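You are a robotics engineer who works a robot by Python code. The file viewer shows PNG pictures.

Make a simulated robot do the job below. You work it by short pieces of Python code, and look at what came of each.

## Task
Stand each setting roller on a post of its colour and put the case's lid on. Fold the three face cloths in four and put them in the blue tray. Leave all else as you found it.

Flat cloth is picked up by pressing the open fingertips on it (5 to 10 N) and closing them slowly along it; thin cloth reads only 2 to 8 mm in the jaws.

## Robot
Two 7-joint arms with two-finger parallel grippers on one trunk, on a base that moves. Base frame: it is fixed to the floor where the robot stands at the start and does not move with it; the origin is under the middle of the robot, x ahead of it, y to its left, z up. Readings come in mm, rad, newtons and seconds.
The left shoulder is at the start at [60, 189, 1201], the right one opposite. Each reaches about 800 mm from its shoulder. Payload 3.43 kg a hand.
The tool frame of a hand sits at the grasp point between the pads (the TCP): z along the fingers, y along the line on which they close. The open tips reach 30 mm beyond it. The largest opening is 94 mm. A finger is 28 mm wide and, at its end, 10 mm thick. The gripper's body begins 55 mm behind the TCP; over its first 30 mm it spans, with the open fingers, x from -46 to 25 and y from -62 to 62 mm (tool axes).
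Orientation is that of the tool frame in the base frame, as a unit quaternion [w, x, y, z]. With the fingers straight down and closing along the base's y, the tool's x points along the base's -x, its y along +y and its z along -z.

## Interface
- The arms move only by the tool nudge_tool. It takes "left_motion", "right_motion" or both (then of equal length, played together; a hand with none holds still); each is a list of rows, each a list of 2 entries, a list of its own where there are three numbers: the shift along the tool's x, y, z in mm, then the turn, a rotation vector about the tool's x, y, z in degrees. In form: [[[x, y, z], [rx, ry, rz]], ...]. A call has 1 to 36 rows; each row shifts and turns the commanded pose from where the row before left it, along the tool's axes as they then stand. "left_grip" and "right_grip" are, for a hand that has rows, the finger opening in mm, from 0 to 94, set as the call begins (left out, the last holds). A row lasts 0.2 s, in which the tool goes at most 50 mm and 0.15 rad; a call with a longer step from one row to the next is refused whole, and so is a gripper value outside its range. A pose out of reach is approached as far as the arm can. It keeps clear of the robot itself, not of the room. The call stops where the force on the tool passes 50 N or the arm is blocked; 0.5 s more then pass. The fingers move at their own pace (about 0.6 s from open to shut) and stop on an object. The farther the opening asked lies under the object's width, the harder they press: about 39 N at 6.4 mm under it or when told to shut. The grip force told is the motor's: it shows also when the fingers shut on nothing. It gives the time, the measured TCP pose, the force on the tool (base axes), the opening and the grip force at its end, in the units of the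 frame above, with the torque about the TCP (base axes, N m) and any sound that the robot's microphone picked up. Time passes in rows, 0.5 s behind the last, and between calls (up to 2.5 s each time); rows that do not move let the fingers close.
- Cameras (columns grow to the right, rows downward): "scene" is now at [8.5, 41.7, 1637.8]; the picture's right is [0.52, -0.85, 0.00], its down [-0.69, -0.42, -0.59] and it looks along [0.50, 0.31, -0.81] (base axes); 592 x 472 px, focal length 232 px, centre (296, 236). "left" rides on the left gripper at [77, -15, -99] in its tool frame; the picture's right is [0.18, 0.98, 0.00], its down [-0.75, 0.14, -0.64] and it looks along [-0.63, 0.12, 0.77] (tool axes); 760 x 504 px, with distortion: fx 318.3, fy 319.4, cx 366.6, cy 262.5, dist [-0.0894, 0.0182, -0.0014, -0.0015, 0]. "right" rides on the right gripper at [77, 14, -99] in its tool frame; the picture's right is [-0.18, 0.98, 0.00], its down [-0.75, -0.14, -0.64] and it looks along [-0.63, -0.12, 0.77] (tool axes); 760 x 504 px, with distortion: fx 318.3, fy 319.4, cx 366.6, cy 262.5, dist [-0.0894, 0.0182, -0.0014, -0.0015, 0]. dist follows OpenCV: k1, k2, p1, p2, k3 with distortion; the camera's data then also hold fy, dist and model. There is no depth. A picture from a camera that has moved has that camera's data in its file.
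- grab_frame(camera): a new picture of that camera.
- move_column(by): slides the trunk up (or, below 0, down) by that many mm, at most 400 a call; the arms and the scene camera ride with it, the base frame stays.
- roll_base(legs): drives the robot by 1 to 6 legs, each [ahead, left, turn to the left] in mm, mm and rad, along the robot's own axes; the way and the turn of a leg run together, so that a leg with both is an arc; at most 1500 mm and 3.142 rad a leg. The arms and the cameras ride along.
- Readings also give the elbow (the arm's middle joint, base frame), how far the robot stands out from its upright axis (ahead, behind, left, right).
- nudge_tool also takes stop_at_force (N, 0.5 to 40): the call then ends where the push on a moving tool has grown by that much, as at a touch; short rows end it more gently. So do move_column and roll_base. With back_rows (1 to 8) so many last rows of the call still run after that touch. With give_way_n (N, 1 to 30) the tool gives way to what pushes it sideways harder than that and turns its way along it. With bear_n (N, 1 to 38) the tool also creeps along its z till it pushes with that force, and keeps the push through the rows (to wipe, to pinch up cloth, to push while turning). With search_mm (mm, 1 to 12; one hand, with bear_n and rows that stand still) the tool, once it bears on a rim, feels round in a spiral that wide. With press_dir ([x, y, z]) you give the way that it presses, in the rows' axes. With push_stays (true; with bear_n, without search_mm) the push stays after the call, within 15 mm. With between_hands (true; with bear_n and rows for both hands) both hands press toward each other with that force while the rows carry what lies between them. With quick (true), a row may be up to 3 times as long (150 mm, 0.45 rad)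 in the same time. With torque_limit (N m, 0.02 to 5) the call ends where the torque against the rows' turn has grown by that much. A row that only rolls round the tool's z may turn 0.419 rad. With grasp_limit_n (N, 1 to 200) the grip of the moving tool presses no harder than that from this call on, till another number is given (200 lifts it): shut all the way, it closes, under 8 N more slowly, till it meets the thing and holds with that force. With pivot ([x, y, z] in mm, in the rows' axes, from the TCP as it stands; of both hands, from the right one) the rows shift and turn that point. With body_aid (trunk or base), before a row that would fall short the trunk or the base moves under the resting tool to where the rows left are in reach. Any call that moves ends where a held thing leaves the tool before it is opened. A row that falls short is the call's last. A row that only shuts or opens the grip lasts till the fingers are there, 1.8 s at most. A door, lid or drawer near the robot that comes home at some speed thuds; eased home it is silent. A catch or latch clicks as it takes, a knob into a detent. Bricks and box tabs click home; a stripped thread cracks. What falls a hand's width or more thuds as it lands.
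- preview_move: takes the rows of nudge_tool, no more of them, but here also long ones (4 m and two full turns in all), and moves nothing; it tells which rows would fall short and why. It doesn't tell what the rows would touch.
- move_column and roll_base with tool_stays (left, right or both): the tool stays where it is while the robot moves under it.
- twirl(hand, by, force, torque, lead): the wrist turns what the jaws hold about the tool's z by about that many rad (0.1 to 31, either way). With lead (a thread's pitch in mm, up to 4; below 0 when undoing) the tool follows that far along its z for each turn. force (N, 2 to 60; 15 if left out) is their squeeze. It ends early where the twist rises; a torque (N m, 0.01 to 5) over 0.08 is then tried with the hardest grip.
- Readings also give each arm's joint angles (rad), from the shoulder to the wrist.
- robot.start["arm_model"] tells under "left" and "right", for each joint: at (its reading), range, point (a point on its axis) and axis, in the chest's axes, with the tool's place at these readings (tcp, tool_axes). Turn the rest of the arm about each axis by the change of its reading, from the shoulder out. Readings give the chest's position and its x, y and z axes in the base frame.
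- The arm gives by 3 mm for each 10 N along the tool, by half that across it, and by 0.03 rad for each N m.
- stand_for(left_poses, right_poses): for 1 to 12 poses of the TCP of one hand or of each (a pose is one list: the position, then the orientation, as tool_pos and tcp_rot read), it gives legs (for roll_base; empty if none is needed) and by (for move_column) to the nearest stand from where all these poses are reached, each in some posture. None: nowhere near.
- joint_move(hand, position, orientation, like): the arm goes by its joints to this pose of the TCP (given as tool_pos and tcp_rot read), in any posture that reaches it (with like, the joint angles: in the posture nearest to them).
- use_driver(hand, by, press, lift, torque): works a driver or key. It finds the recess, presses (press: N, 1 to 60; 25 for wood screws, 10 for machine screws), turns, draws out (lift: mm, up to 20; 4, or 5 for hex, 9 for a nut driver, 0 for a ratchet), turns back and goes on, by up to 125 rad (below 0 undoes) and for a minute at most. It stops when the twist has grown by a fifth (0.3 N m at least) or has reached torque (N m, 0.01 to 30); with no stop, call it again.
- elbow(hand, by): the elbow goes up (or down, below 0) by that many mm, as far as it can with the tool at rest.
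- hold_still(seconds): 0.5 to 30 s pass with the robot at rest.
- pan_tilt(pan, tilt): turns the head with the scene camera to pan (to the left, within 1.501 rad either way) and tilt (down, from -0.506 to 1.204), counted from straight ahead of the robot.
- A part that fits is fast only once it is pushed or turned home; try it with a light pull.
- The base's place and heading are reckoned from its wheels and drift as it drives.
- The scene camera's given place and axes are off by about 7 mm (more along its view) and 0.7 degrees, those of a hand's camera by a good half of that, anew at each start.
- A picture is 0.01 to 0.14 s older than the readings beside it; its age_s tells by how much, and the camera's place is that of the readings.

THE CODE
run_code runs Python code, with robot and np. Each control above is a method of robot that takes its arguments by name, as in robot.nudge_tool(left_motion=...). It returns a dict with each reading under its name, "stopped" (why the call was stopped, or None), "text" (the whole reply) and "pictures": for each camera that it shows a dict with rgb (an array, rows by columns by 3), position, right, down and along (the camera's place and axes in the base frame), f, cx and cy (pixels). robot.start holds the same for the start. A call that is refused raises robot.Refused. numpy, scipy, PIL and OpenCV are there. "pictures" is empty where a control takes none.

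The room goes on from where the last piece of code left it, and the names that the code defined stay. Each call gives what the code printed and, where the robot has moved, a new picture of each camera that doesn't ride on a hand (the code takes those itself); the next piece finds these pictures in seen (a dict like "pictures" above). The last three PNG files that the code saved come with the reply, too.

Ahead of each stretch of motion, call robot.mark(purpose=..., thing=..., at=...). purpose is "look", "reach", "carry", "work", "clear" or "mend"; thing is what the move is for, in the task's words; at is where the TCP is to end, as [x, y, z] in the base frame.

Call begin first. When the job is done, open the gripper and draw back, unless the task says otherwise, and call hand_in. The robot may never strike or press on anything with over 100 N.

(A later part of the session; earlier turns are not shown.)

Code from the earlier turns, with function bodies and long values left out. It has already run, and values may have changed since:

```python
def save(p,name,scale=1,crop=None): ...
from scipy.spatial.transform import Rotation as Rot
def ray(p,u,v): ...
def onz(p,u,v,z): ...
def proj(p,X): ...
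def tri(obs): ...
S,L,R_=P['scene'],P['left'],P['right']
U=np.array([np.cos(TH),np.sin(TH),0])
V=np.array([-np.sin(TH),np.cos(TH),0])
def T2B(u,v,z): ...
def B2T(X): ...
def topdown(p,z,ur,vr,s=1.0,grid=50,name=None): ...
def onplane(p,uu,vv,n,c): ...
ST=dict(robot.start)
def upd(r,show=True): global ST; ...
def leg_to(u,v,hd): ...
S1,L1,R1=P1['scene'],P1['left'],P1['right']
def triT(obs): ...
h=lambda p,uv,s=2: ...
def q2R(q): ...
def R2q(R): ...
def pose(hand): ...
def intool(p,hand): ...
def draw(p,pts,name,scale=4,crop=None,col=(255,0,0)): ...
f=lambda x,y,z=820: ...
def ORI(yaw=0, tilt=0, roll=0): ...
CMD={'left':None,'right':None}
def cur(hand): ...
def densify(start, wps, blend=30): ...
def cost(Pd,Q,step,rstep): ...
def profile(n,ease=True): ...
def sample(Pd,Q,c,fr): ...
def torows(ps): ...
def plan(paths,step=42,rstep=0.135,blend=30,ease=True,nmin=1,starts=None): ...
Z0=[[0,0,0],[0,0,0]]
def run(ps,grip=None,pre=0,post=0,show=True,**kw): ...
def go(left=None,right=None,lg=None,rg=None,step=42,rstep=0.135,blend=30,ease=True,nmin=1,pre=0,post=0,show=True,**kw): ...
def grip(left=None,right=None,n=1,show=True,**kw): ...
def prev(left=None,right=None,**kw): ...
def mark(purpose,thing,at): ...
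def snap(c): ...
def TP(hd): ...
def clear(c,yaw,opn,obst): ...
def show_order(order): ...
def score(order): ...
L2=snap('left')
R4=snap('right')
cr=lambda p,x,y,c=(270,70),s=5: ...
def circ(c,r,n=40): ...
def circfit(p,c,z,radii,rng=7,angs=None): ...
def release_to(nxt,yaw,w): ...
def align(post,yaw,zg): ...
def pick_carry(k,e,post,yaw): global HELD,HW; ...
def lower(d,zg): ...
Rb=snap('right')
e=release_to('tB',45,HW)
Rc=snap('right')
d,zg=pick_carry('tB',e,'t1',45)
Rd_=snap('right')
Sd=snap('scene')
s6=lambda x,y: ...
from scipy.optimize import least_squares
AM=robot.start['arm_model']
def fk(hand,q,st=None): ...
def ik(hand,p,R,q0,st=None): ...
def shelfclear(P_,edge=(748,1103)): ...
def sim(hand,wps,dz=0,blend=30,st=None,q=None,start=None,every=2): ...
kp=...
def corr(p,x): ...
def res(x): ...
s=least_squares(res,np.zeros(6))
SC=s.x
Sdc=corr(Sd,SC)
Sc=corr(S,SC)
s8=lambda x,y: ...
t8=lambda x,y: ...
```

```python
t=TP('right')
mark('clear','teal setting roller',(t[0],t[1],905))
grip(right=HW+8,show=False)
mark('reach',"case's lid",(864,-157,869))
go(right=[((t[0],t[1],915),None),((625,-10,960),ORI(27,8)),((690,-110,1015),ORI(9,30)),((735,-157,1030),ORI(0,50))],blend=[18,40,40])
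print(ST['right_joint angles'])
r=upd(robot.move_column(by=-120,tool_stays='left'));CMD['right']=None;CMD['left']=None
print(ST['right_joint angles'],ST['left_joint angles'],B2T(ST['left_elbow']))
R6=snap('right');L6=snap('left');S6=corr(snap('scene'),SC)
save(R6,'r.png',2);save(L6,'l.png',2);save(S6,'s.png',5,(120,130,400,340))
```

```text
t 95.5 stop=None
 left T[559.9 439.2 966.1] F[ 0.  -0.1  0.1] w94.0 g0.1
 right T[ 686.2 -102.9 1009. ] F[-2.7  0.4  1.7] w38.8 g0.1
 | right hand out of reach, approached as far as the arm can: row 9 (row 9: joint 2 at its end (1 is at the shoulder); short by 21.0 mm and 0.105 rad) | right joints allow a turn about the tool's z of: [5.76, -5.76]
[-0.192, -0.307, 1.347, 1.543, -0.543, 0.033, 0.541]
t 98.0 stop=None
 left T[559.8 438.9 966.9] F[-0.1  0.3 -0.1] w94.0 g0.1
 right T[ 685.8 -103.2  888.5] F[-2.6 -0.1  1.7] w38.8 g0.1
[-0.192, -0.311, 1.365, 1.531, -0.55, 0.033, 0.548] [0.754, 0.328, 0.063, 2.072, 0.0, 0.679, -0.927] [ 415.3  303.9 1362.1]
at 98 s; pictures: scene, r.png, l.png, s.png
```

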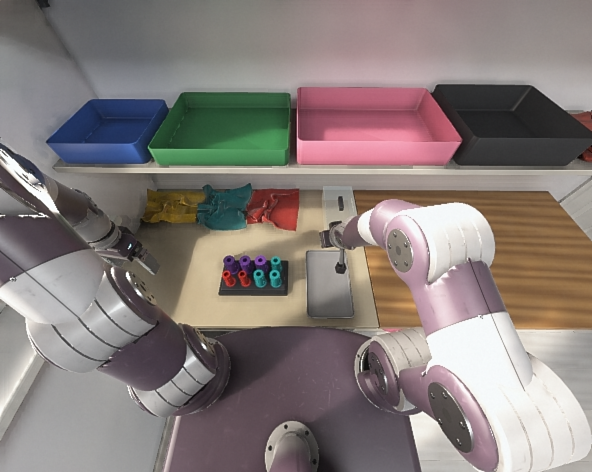

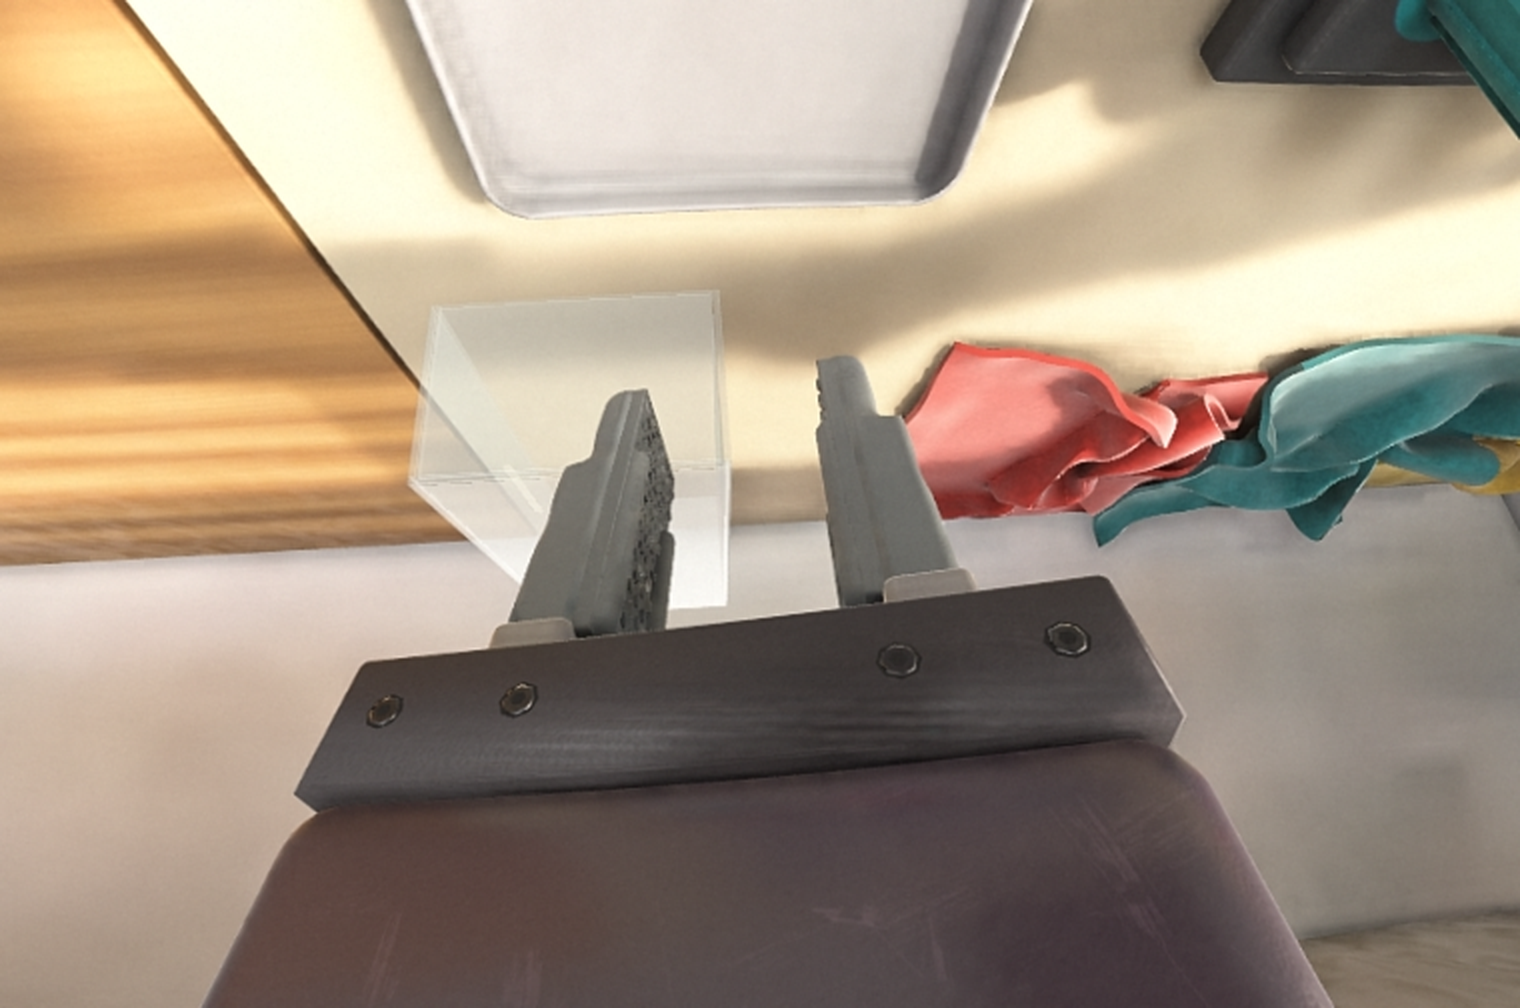

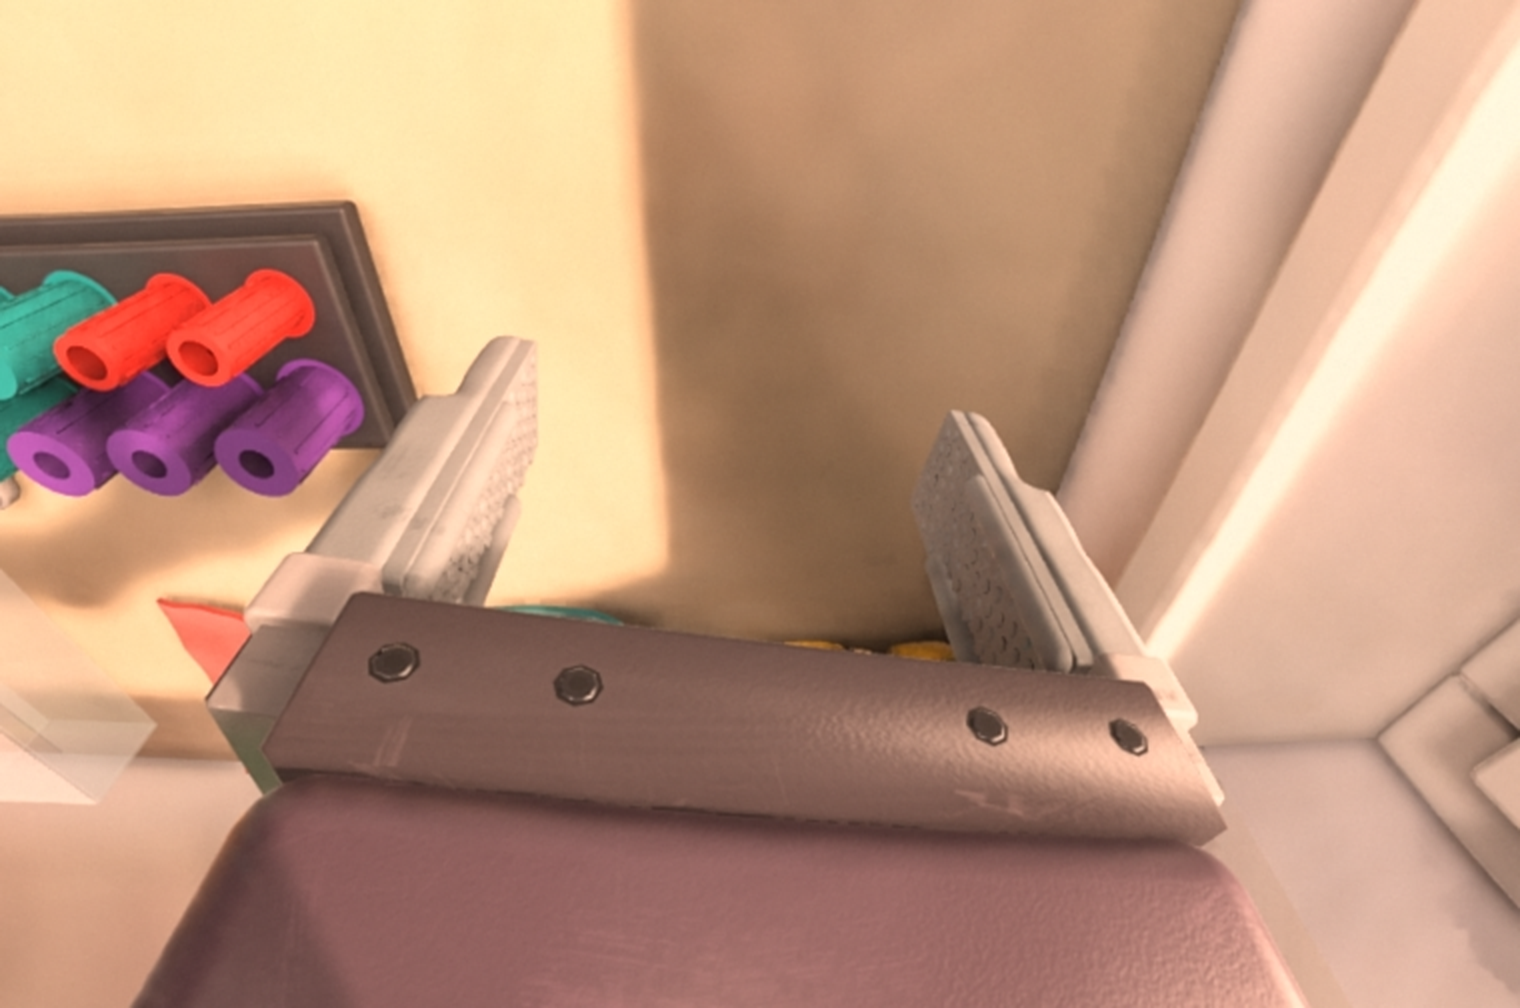

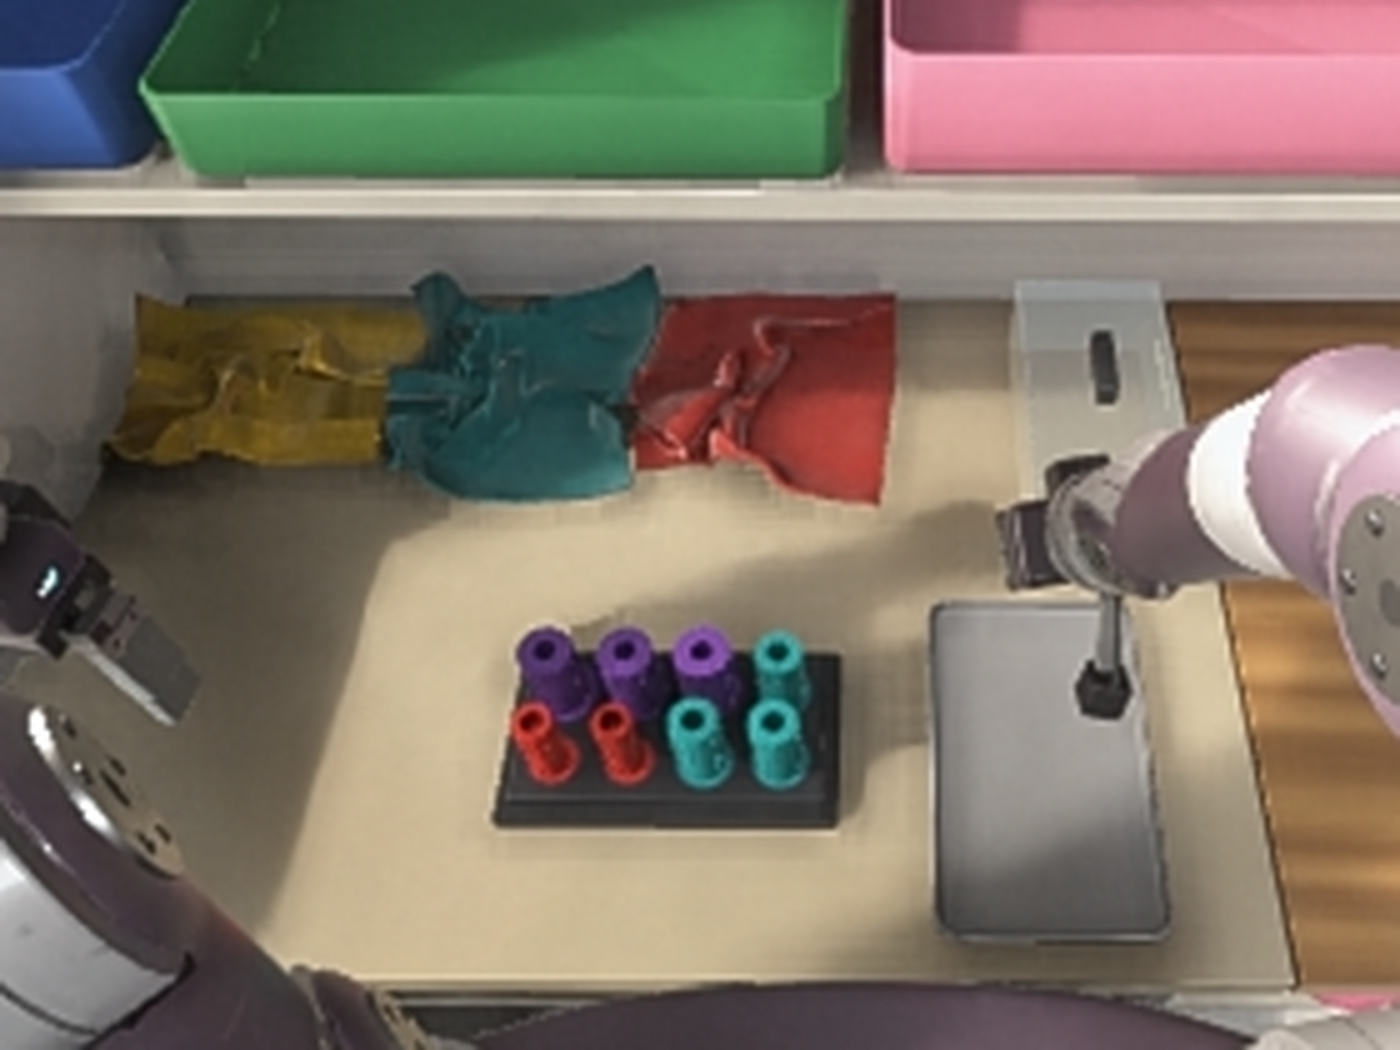

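```python
def run(ps,grip=None,pre=0,post=0,show=True,**kw):
    rows={hd:[Z0]*pre+torows(p)+[Z0]*post for hd,p in ps.items()}
    n=len(next(iter(rows.values())))
    k=int(np.ceil(n/36));cuts=np.linspace(0,n,k+1).round().astype(int)
    for a,b in zip(cuts[:-1],cuts[1:]):
        args={hd+'_motion':rw[a:b] for hd,rw in rows.items()}
        for hd,g in (grip or {}).items(): args[hd+'_grip']=g
        r=upd(robot.nudge_tool(**args,**kw),show and b==n)
        if 'out of reach' in r['text'] or (r['stopped'] and 'stop_at_force' not in kw):
            for hd in ps: CMD[hd]=None
            upd(r);raise RuntimeError('short or stopped')
        if r['stopped']:
            if b!=n: upd(r)
            break
    for hd,p in ps.items(): CMD[hd]=None if (r['stopped'] or 'bear_n' in kw or 'give_way_n' in kw) else p[-1]
    return r
def prevp(left=None,right=None,step=42,rstep=.135,blend=30):
    ps=plan({k:v for k,v in(('left',left),('right',right)) if v},step,rstep,blend)
    n=len(next(iter(ps.values())));idx=list(range(n)) if n<=37 else sorted(set(np.linspace(0,n-1,37).round().astype(int)))
    r=robot.preview_move(**{hd+'_motion':torows([p[i] for i in idx]) for hd,p in ps.items()});print(len(idx)-1,'rows:',r['text']);return 'every row' in r['text']
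s5=lambda x,y:(S6,120+(x+.5)/5-.5,130+(y+.5)/5-.5)
print('lid near-left top',triT([h(R6,(731,463)),h(Rd_,(0,545))]),'near-right top',triT([h(R6,(409,486)),h(Rb,(352,665)),h(Rc,(328,600))]))
print('near bottoms',triT([h(R6,(430,306)),h(Rb,(428,530)),h(Rc,(415,477))]),triT([h(R6,(720,290)),h(R1,(681,594)),h(Rd_,(118,458))]))
print('far-left top',triT([h(R6,(727,605)),s5(1015,282),h(L6,(97,802))]))
print('handle far top',B2T(onplane(*s5(1103,331),U,875+28)),'near bottom',B2T(onz(*s5(1106,403),835)))
for z in(850,855,860,865): print(B2T(onz(*s5(1103,331),z)))
wp=[((750,-140,905),ORI(4,38)),((810,-157,905),ORI(0,50))]
prevp(right=wp+[((864,-157,869),None)])
sim('right',wp+[((864,-157,869),None)]);
```

```text
lid near-left top (array([769.6, -96.7, 824.8]), [13.3, 13.3]) near-right top (array([ 769.3, -213.6,  837.3]), [3.1, 0.5, 2.8])
near bottoms (array([ 769.5, -212.4,  761.3]), [1.4, 1.1, 0.5]) (array([773.9, -98.3, 756.2]), [3.1, 1.3, 3.0])
far-left top (array([979.8, -97.1, 840.4]), [1.8, 1.7, 0.8])
handle far top [ 903.  -156.6  860.4] near bottom [ 852.7 -157.6  835. ]
[ 913.4 -159.3  850. ]
[ 908.4 -158.   855. ]
[ 903.4 -156.7  860. ]
[ 898.5 -155.4  865. ]
7 rows: every row is in reach
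[ 685.8 -103.2  888.5] err 1 q [-19 -28 134 154 -74   3  74] elb [ 417.  -151.1 1278.8] wr [ 584.1 -119.1 1065.7] shelf 116
[ 731.7 -129.3  900.2] err 0 q [-11 -28 144 134 -77   1  76] elb [ 423.  -159.9 1262. ] wr [ 611.1 -140.4 1065.6] shelf 88
[ 763.4 -143.2  904.5] err 2 q [ -7 -28 159 112 -89   1  89] elb [ 425.8 -164.3 1239.3] wr [ 630.1 -151.1 1059.1] shelf 73
[ 796.6 -152.7  903.7] err 1 q [ -5  -6 138 118   9 -16  -7] elb [ 460.5 -165.  1242.8] wr [ 649.6 -156.5 1046.6] shelf 64
[ 852.4 -157.   876.7] err 0 q [ -4  23 130  96  13 -23 -10] elb [ 504.7 -164.3 1203.4] wr [ 695.3 -157.  1008.5] shelf 51
[ 864. -157.  869.] err 0 q [ -4  30 127  91  13 -22 -11] elb [ 514.4 -164.2 1193.7] wr [ 706.9 -157.  1000.7] shelf 47
at 98 s; pictures: scene
```

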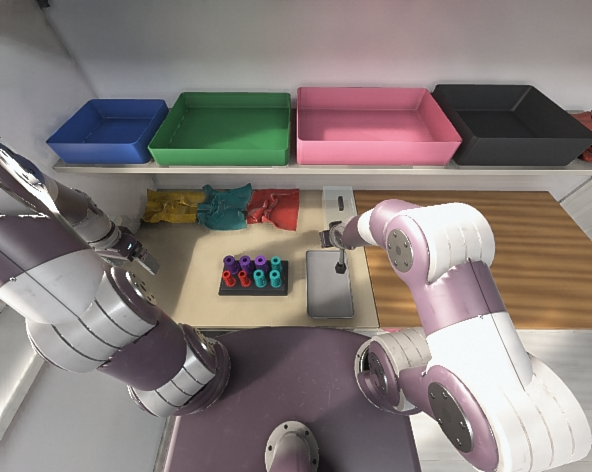

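```python
mark('reach',"case's lid",(864,-157,869))
go(right=[((745,-138,903),ORI(4,38)),((800,-157,898),ORI(0,50))],rg=45)
print(ST['right_joint angles'])
R7=snap('right');S7=corr(snap('scene'),SC)
save(R7,'r.png',2);save(R7,'r2.png',6,(290,160,450,330))
```

```text
t 101.5 stop=None
 left T[560.  438.8 966.6] F[ 0.2  0.3 -0.1] w94.0 g0.0
 right T[ 799.7 -156.3  898.3] F[-4.3 -0.8  1.9] w44.8 g0.0
 | right joints allow a turn about the tool's z of: [0.0, -5.76]
[-0.052, -0.197, 1.648, 0.977, -2.864, 0.161, 2.902]
at 102 s; pictures: scene, r.png, r2.png
```

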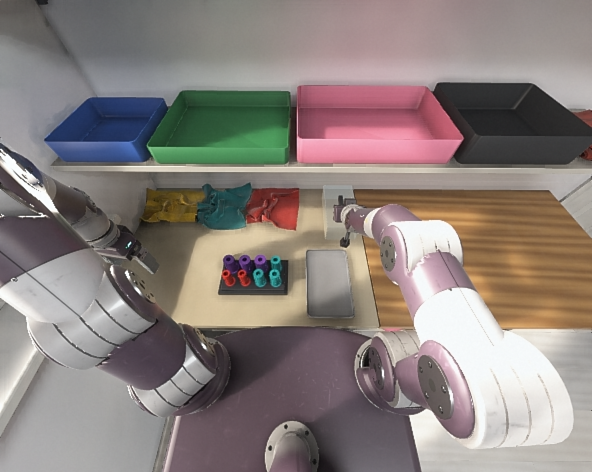

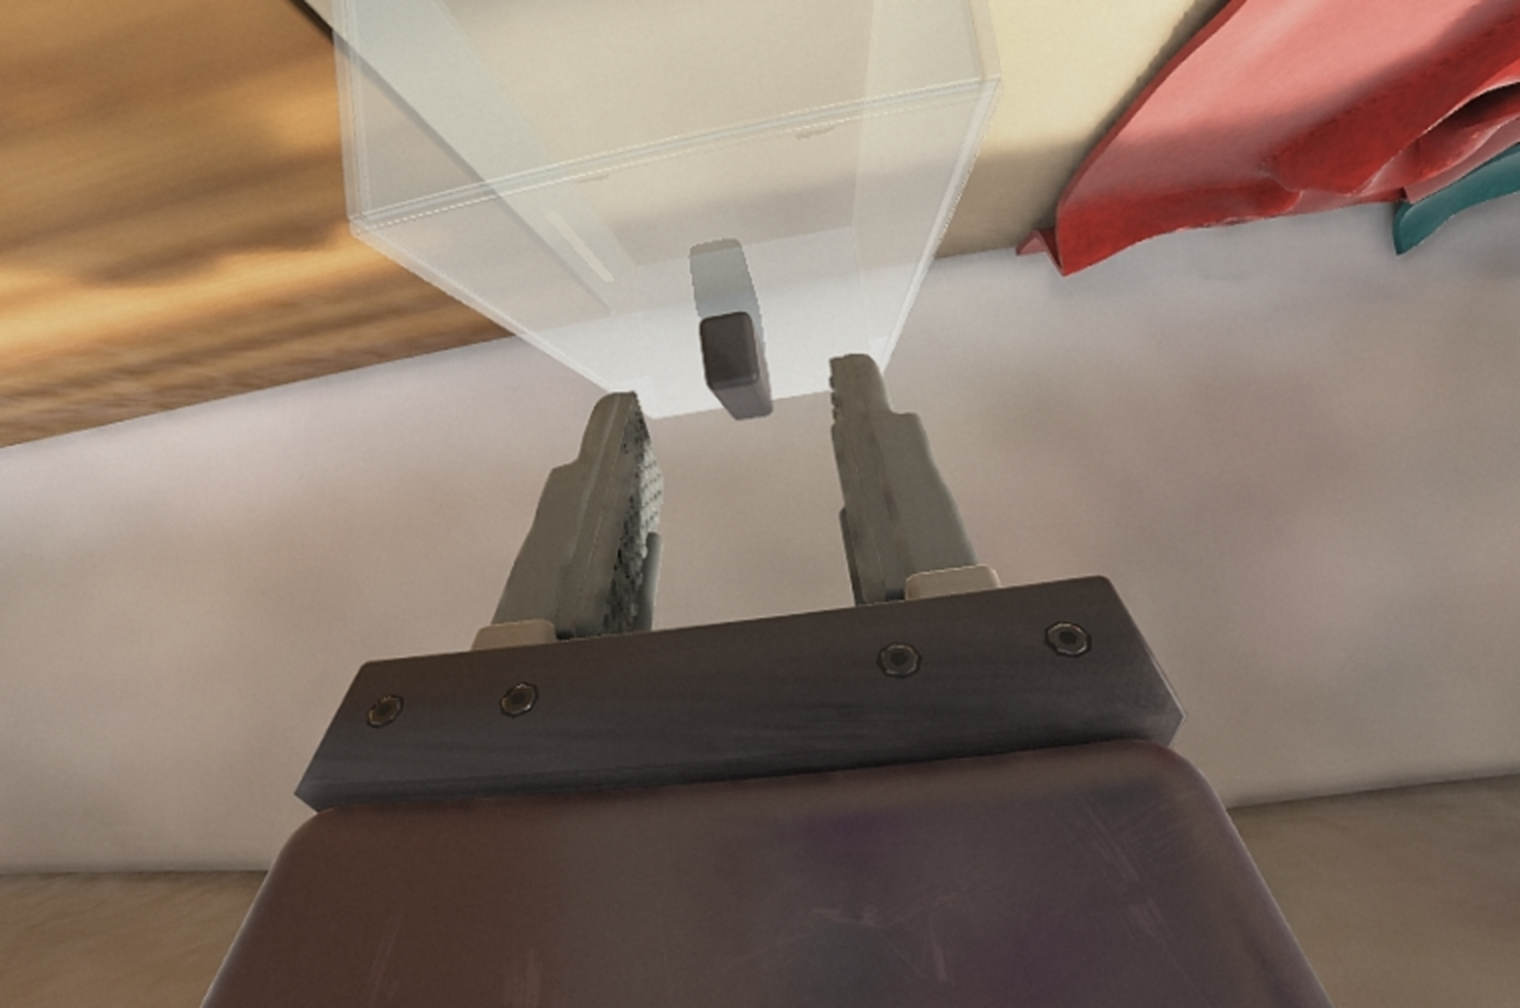

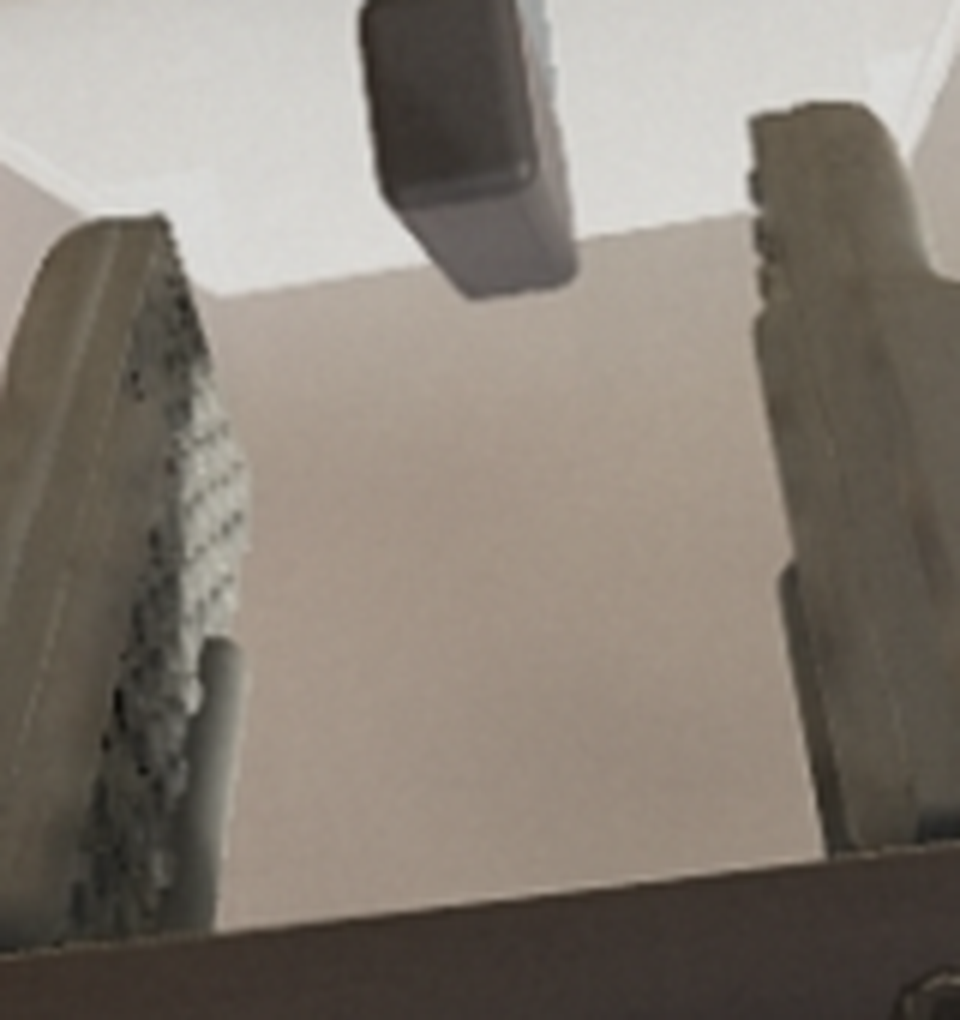

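```python
for z in(834,837,840):
    print(z,B2T(onz(*h(R7,(352,234)),z)),B2T(onz(*h(R7,(1001,84)),z)),B2T(onz(*h(R7,(655,418)),z)),'handle foot',B2T(onz(*h(R7,(724,315)),z)))
print(triT([h(R7,(352,234)),h(R6,(409,486)),h(Rc,(328,600))]),triT([h(R7,(1001,84)),h(R6,(731,463))]),triT([h(R7,(655,418)),h(Rc,(251,826))]))
print('handle near top',B2T(onplane(*h(R7,(734,386)),U,852)),'far top',B2T(onplane(*h(R7,(755,417)),U,900)),'near bottom',B2T(onplane(*h(R7,(714,241)),U,852)))
print('width',np.linalg.norm(onplane(*h(R7,(700,335)),U,852)-onplane(*h(R7,(752,328)),U,852)))
q0=np.array(ST['right_joint angles'])
q1,e=ik('right',T2B(822,-157,892),ORI(0,50),np.array([-.04,.05,1.3,1.15,.1,-.25,-.1]));print(np.round(q1*100),e)
for a in np.linspace(0,1,9):
    P_,Rr=fk('right',q0+(q1-q0)*a);print(B2T(P_[-1]),B2T(P_[-1]+Rr@[14,0,30]),B2T(P_[-1]+Rr@[77,14,-99]),'%.0f'%shelfclear(P_,(748,1090)))
prevp(right=[((864,-157,869),None),((864,-157,885),None),((720,-140,915),None),((630,-40,985),ORI(45,50)),((610,141,985),ORI(90,50)),((610,141,885),None)],blend=[0,10,30,30,10])
```

```text
834 [ 785.9 -224.7  834. ] [783.3 -98.5 834. ] [1020.8 -221.6  834. ] handle foot [ 876.  -161.1  834. ]
837 [ 781.1 -221.2  837. ] [ 778.7 -100.3  837. ] [1006.1 -218.2  837. ] handle foot [ 867.4 -160.2  837. ]
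840 [ 776.3 -217.6  840. ] [ 774.  -102.2  840. ] [ 991.3 -214.8  840. ] handle foot [ 858.8 -159.4  840. ]
(array([ 769.2, -213.5,  839.9]), [3.9, 1.6, 4.7]) (array([784.3, -98.2, 832.9]), [0.5, 0.5]) (array([ 970.5, -212.1,  841.8]), [3.1, 3.1])
handle near top [ 852.  -158.8  863. ] far top [ 900.  -157.5  864.1] near bottom [ 852.  -158.6  820.4]
width 15.028853796433195
[ -5.   7. 131. 115.  12. -27.  -9.] 0.002705626221685095
[ 798.5 -157.2  899.2] [ 812.3 -157.4  869.2] [ 673.3 -142.3  904.3] 68
[ 790.  -162.3  886.5] [ 801.4 -163.3  855.4] [ 665.9 -145.2  901.5] 70
[ 782.3 -159.2  875.8] [ 791.4 -159.6  844. ] [ 659.4 -143.6  899.8] 69
[ 778.4 -150.4  869.5] [ 786.2 -149.5  837.3] [ 656.3 -139.2  899.2] 66
[ 780.3 -139.9  868.4] [ 787.8 -137.5  836.3] [ 658.  -133.9  899. ] 64
[ 787.9 -132.2  872.2] [ 796.4 -128.7  840.4] [ 664.6 -129.8  899. ] 63
[ 799.6 -131.4  879.2] [ 810.  -127.6  848. ] [ 674.9 -129.1  898.7] 61
[ 812.3 -139.5  886.7] [ 824.8 -136.9  856.1] [ 686.8 -133.3  898. ] 60
[ 822. -157.  892.] [ 836. -157.  862.] [ 696.7 -143.   896.7] 58
21 rows: right hand would fall short: row 6, 7, 8, 9, 10, 11, 12, 13, 14, 15, 16, 17, 18, 19, 21 (row 6: joint 2, 5 at its end (1 is at the shoulder); short by 30.0 mm and 0.052 rad; another posture of the arm reaches the last pose; with body_aid the robot looks for a place from which the rows are in reach)
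at 102 s; pictures: scene
```

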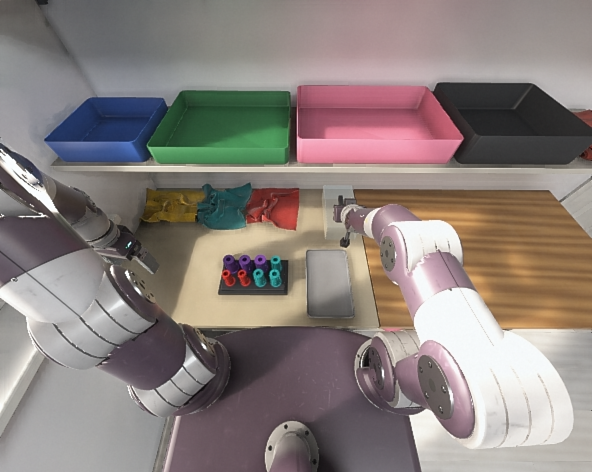

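```python
for tgt in[(815,-157,905),(820,-157,915),(810,-157,920),(830,-157,910)]:
  for like in([-.04,0.0,1.6,.8,.0,-.1,0],[-.04,-.1,1.5,1.0,.0,-.2,0]):
    q1,e=ik('right',T2B(*tgt),ORI(0,50),np.array(like));zs=[];cl=[];vs=[]
    for a in np.linspace(0,1,15):
        P_,Rr=fk('right',q0+(q1-q0)*a);zs.append(min(B2T(P_[-1]+Rr@[14,y,30])[2] for y in(-32,32)));cl.append(shelfclear(P_,(748,1090)));vs.append(B2T(P_[-1])[1])
    print(tgt,np.round(q1*100),'e%.1f tip min %.0f shelf %.0f v %.0f..%.0f'%(e,min(zs),min(cl),min(vs),max(vs)))
sim('right',[((864,-157,869),None),((864,-157,885),None),((725,-140,915),ORI(8,50)),((640,-20,985),ORI(50,50)),((610,141,985),ORI(90,50)),((610,141,885),None)],q=q1,start=(T2B(830,-157,910),ORI(0,50)));
```

```text
(815, -157, 905) [ -5. -10. 154.  99.  20. -16. -17.] e0.1 tip min 847 shelf 54 v -165..-142
(815, -157, 905) [ -5.  -6. 146. 106.  17. -19. -14.] e0.1 tip min 845 shelf 54 v -164..-138
(820, -157, 915) [ -5.  -9. 149. 101.  22. -14. -19.] e0.1 tip min 853 shelf 43 v -165..-144
(820, -157, 915) [ -5.  -6. 142. 107.  19. -17. -16.] e0.1 tip min 851 shelf 43 v -164..-141
(810, -157, 920) [ -5. -15. 151. 106.  22. -15. -19.] e0.1 tip min 854 shelf 46 v -165..-143
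(810, -157, 920) [ -5. -11. 144. 112.  19. -18. -16.] e0.1 tip min 852 shelf 46 v -164..-140
(830, -157, 910) [ -4.  -3. 147.  97.  22. -14. -20.] e0.1 tip min 851 shelf 40 v -165..-144
(830, -157, 910) [ -4.   0. 140. 103.  19. -17. -16.] e0.1 tip min 849 shelf 40 v -164..-141
[ 830. -157.  910.] err 0 q [ -4   0 140 103  19 -17 -16] elb [ 470.8 -165.2 1224.6] wr [ 672.9 -157.  1041.7] shelf 49
[ 861.8 -156.7  883.7] err 0 q [ -4  21 134  87  16 -16 -14] elb [ 501.1 -164.8 1196.7] wr [ 704.7 -157.3 1015.5] shelf 42
[ 784.5 -147.3  902.2] err 0 q [ -4 -15 147 123 -12 -27   9] elb [ 446.2 -166.6 1237. ] wr [ 628.  -159.7 1033.9] shelf 85
[ 713.7 -123.4  924.6] err 0 q [ -4 -28 126 172 -39 -45  21] elb [ 414.7 -168.  1286. ] wr [ 561.6 -162.7 1056.3] shelf 112
[682.3 -79.7 950.2] err 0 q [ -7 -28 107 192 -74 -51  38] elb [ 400.8 -165.7 1313.1] wr [ 545.  -156.1 1081.9] shelf 111
[652.4 -37.2 974.7] err 0 q [ -11  -26   90  205 -106  -56   53] elb [ 389.3 -162.8 1333.6] wr [ 539.2 -146.1 1106.5] shelf 112
[633.5  14.9 985. ] err 0 q [ -22  -18   79  204 -128  -62   63] elb [ 398.  -152.5 1339.4] wr [ 551.8 -119.2 1116.7] shelf 115
[622.4  74.5 985. ] err 0 q [ -35   -4   71  194 -146  -67   70] elb [ 422.3 -131.4 1333.8] wr [ 577.7  -76.1 1116.7] shelf 112
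[610.7 137.2 972.7] err 0 q [ -48   14   66  179 -159  -73   76] elb [ 451.   -98.3 1316.4] wr [ 603.5  -19.7 1104.5] shelf 97
[610.  141.  901.1] err 0 q [ -48   30   79  166 -146  -75   53] elb [ 488.7  -78.7 1268.8] wr [ 610.   -16.1 1032.8] shelf 106
[610. 141. 885.] err 0 q [ -48   33   82  163 -143  -76   48] elb [ 495.6  -75.2 1257.1] wr [ 610.   -16.1 1016.7] shelf 110
at 102 s; pictures: none, as the robot has not moved
```

```python
mark('mend',"case's lid",(820,-157,915))
r=upd(robot.joint_move(hand='right',position=T2B(820,-158,915).tolist(),orientation=R2q(ORI(0,50)),like=[-.05,-.09,1.49,1.01,.22,-.14,-.19]));CMD['right']=None
print(ST['right_joint angles'])
R8=snap('right')
for z in(837,840,843):
    pass
save(R8,'r.png',2)
prevp(right=[((864,-159,872),None),((864,-159,887),None),((735,-135,915),ORI(8,50)),((645,-20,985),ORI(50,50)),((610,141,985),ORI(90,50)),((610,141,885),None)],blend=[0,10,30,30,10])
```

```text
t 105.4 stop=None
 left T[559.6 439.2 966.1] F[ 0.1  0.  -0.2] w94.0 g0.0
 right T[ 820.  -159.   914.4] F[-4.3 -0.5  1.8] w44.8 g0.2
[-0.038, -0.059, 1.429, 1.072, 0.148, -0.173, -0.126]
19 rows: every row is in reach
at 105 s; pictures: scene, r.png
```

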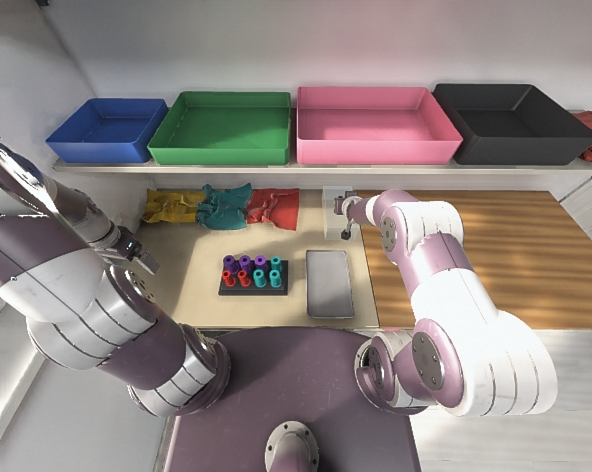

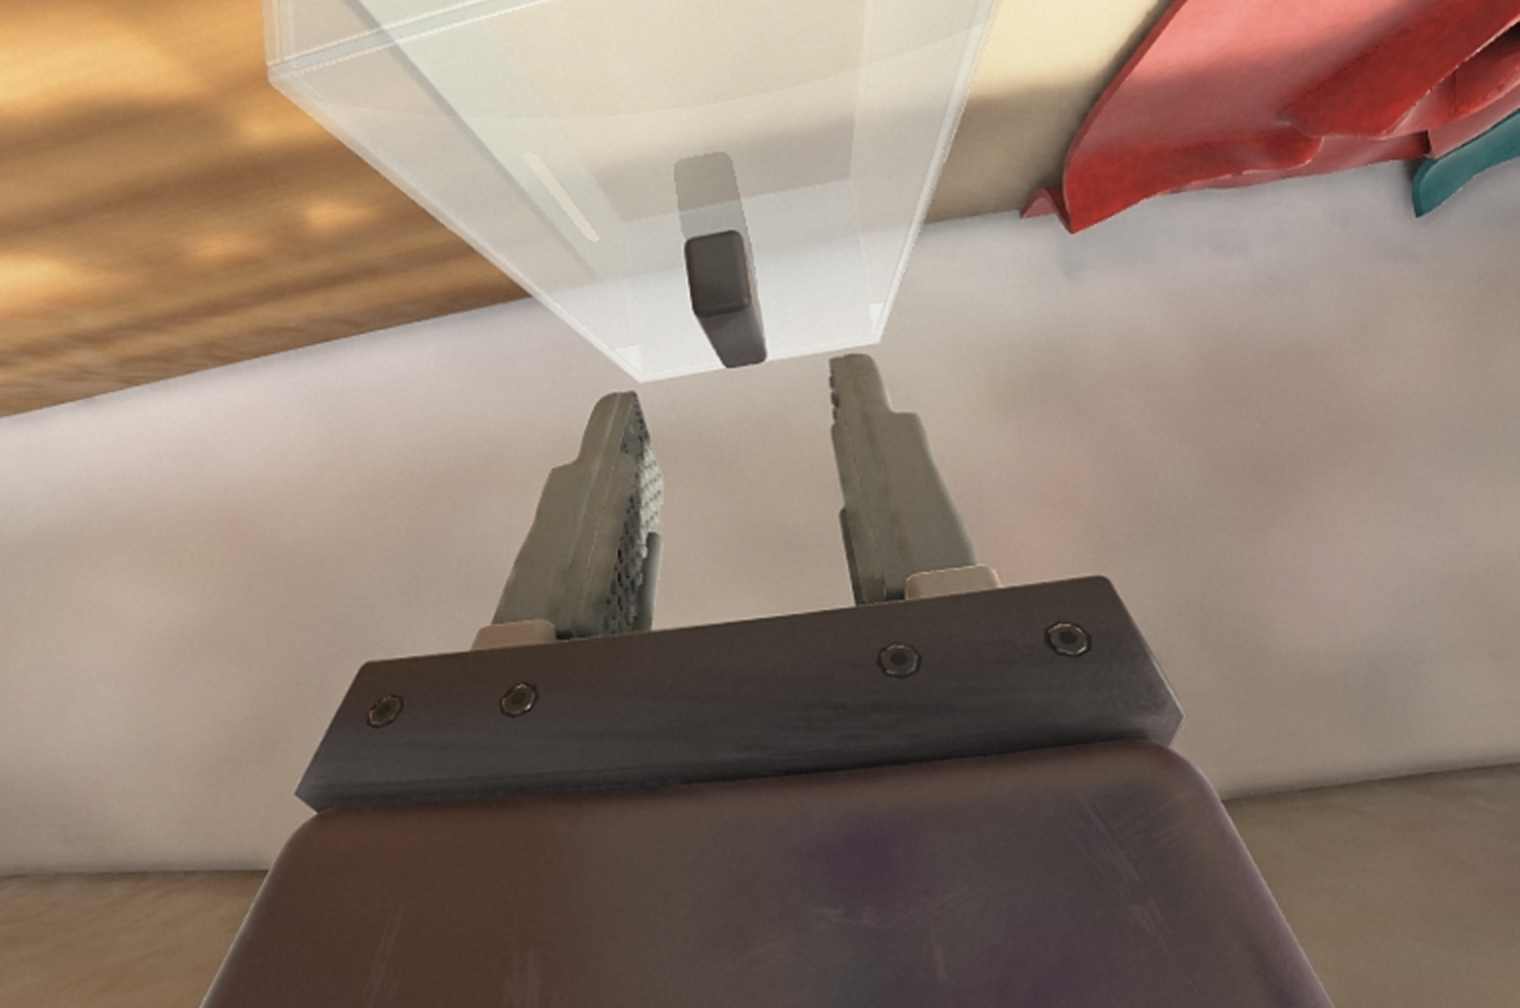

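```python
def boxpt(x,sx,sy,top,dims):
    Lx,W,H=dims;c,s=np.cos(x[3]),np.sin(x[3]);a,b=sx*Lx/2,sy*W/2
    return T2B(x[0]+c*a-s*b,x[1]+s*a+c*b,x[2]-(0 if top else H))
views={'R6':(R6,[((409,486),-1,-1,1),((731,463),-1,1,1),((430,306),-1,-1,0),((720,290),-1,1,0),((727,605),1,1,1)]),
'R7':(R7,[((352,234),-1,-1,1),((1001,84),-1,1,1),((655,418),1,-1,1),((857,226),1,1,0)]),
'R8':(R8,[((268,80),-1,-1,1),((638,381),1,-1,1),((880,342),1,1,1),((853,178),1,1,0)]),
'Rc':(Rc,[((415,477),-1,-1,0),((328,600),-1,-1,1),((251,826),1,-1,1)])}
def res(x):
    o=[]
    for i,(k,(p,l)) in enumerate(views.items()):
        xx=x[:4].copy();xx[:3]+=x[7+3*i:10+3*i]
        for uv,a,b,t in l: o+=list(proj(p,boxpt(xx,a,b,t,x[4:7]))[0]-h(p,uv)[1:])
    return np.concatenate([o,x[7:]/2.5])
s=least_squares(res,np.concatenate([[875,-157,838,0,210,115,80],np.zeros(12)]));print(s.x[:3],np.degrees(s.x[3]),s.x[4:7],s.x[7:].reshape(-1,3),s.fun[:-12])
LID=s.x.copy()
# case
print('case outer',[B2T(onz(*h(Rd_,uv),z)) for uv,z in[((698,142),757),((706,150),770),((515,473),770),((1178,530),770)]])
print('step',[B2T(onz(*h(Rd_,uv),783)) for uv in[(712,216),(545,478),(1154,556)]])
print('step tri',triT([h(L1,(207,90)),h(R1,(892,265))]),triT([h(L1,(722,178)),h(R1,(1342,206))]))
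save(L6,'l.png',6,(0,85,230,260));save(R4,'r.png',3,(270,0,620,300))
```

```text
[ 881.2 -157.5  838.5] 0.2991564729384233 [215.  114.8  77.8] [[-1.4  1.9  0.3]
 [ 1.1 -1.2  1.6]
 [ 1.7 -1.3  3.2]
 [-1.5  0.6 -5.1]] [-0.  -0.2  0.5  0.6  0.3  0.6 -1.4 -0.7  0.6 -0.7 -0.1 -1.8  0.6  1.2 -1.   0.  -0.8  0.9 -0.2  0.2  0.6 -0.2 -0.1 -1.2  0.3  0.4 -1.1 -2.2 -0.2
  1.9  1.4  0.3]
case outer [array([548.2,  41.2, 757. ]), array([546.7,  43.5, 770. ]), array([671.6,  42.8, 770. ]), array([547.8, 268.9, 770. ])]
step [array([556.7,  52.4, 783. ]), array([657. ,  51.4, 783. ]), array([558.7, 256.6, 783. ])]
step tri (array([558.2,  51.5, 781.2]), [0.6, 0.6]) (array([558.2, 253.8, 786.3]), [2.3, 2.3])
at 105 s; pictures: l.png, r.png
```

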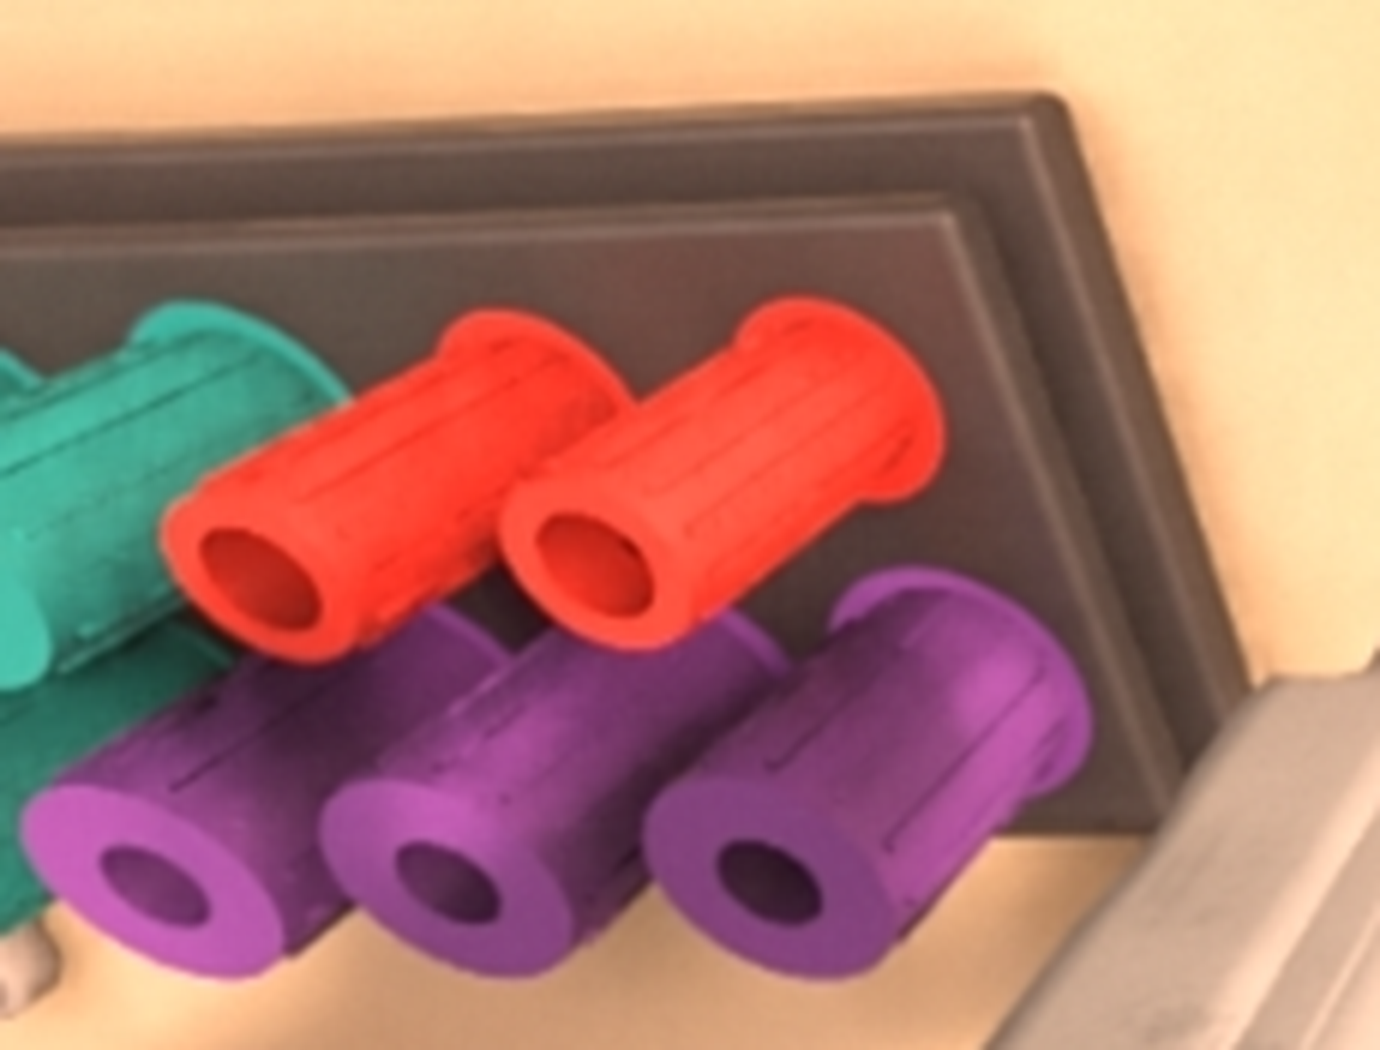

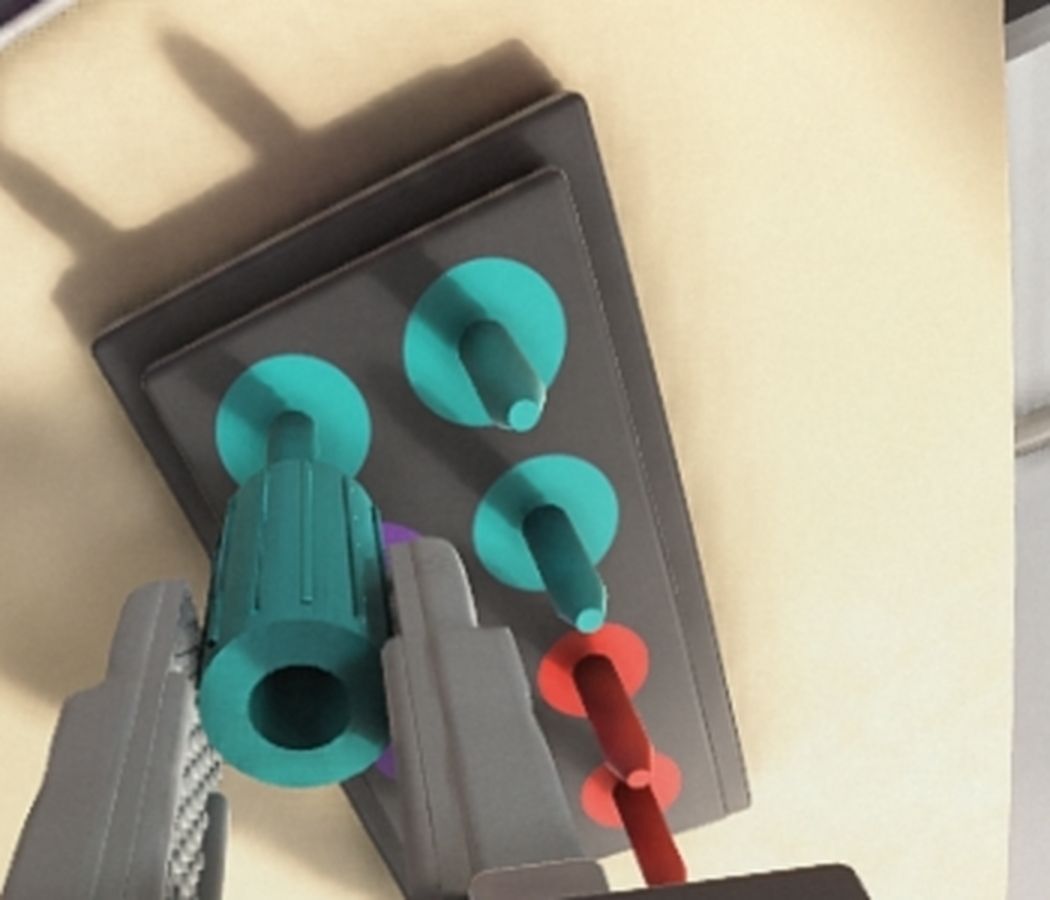

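```python
mark('reach',"case's lid",(871,-159.5,874))
go(right=[((858,-159.5,886),ORI(0,50)),((871,-159.5,874),None)],step=22,blend=10)
R9=snap('right')
grip(right=0,grasp_limit_n=200)
R10=snap('right');G0=pose('right');print(ST['right_joint angles'],ST['right_moment'])
save(R9,'r.png',2);save(R10,'r2.png',2)
```

```text
t 106.4 stop=None
 left T[559.7 439.1 966.1] F[ 0.2  0.2 -0.2] w94.0 g0.1
 right T[ 871.5 -159.1  874.8] F[-4.5 -1.2  1.7] w44.8 g0.0
 | right joints allow a turn about the tool's z of: [5.411, -2.967]
t 107.2 stop=None
 left T[559.5 439.  966.2] F[0.1 0.3 0. ] w94.0 g0.1
 right T[ 871.  -158.2  875. ] F[-4.  -2.   3.8] w19.3 g38.7
 | right joints allow a turn about the tool's z of: [5.411, -2.967]
[-0.035, 0.279, 1.318, 0.834, 0.143, -0.166, -0.12] [0.07, -0.16, -0.12]
at 107 s; pictures: scene, r.png, r2.png
```

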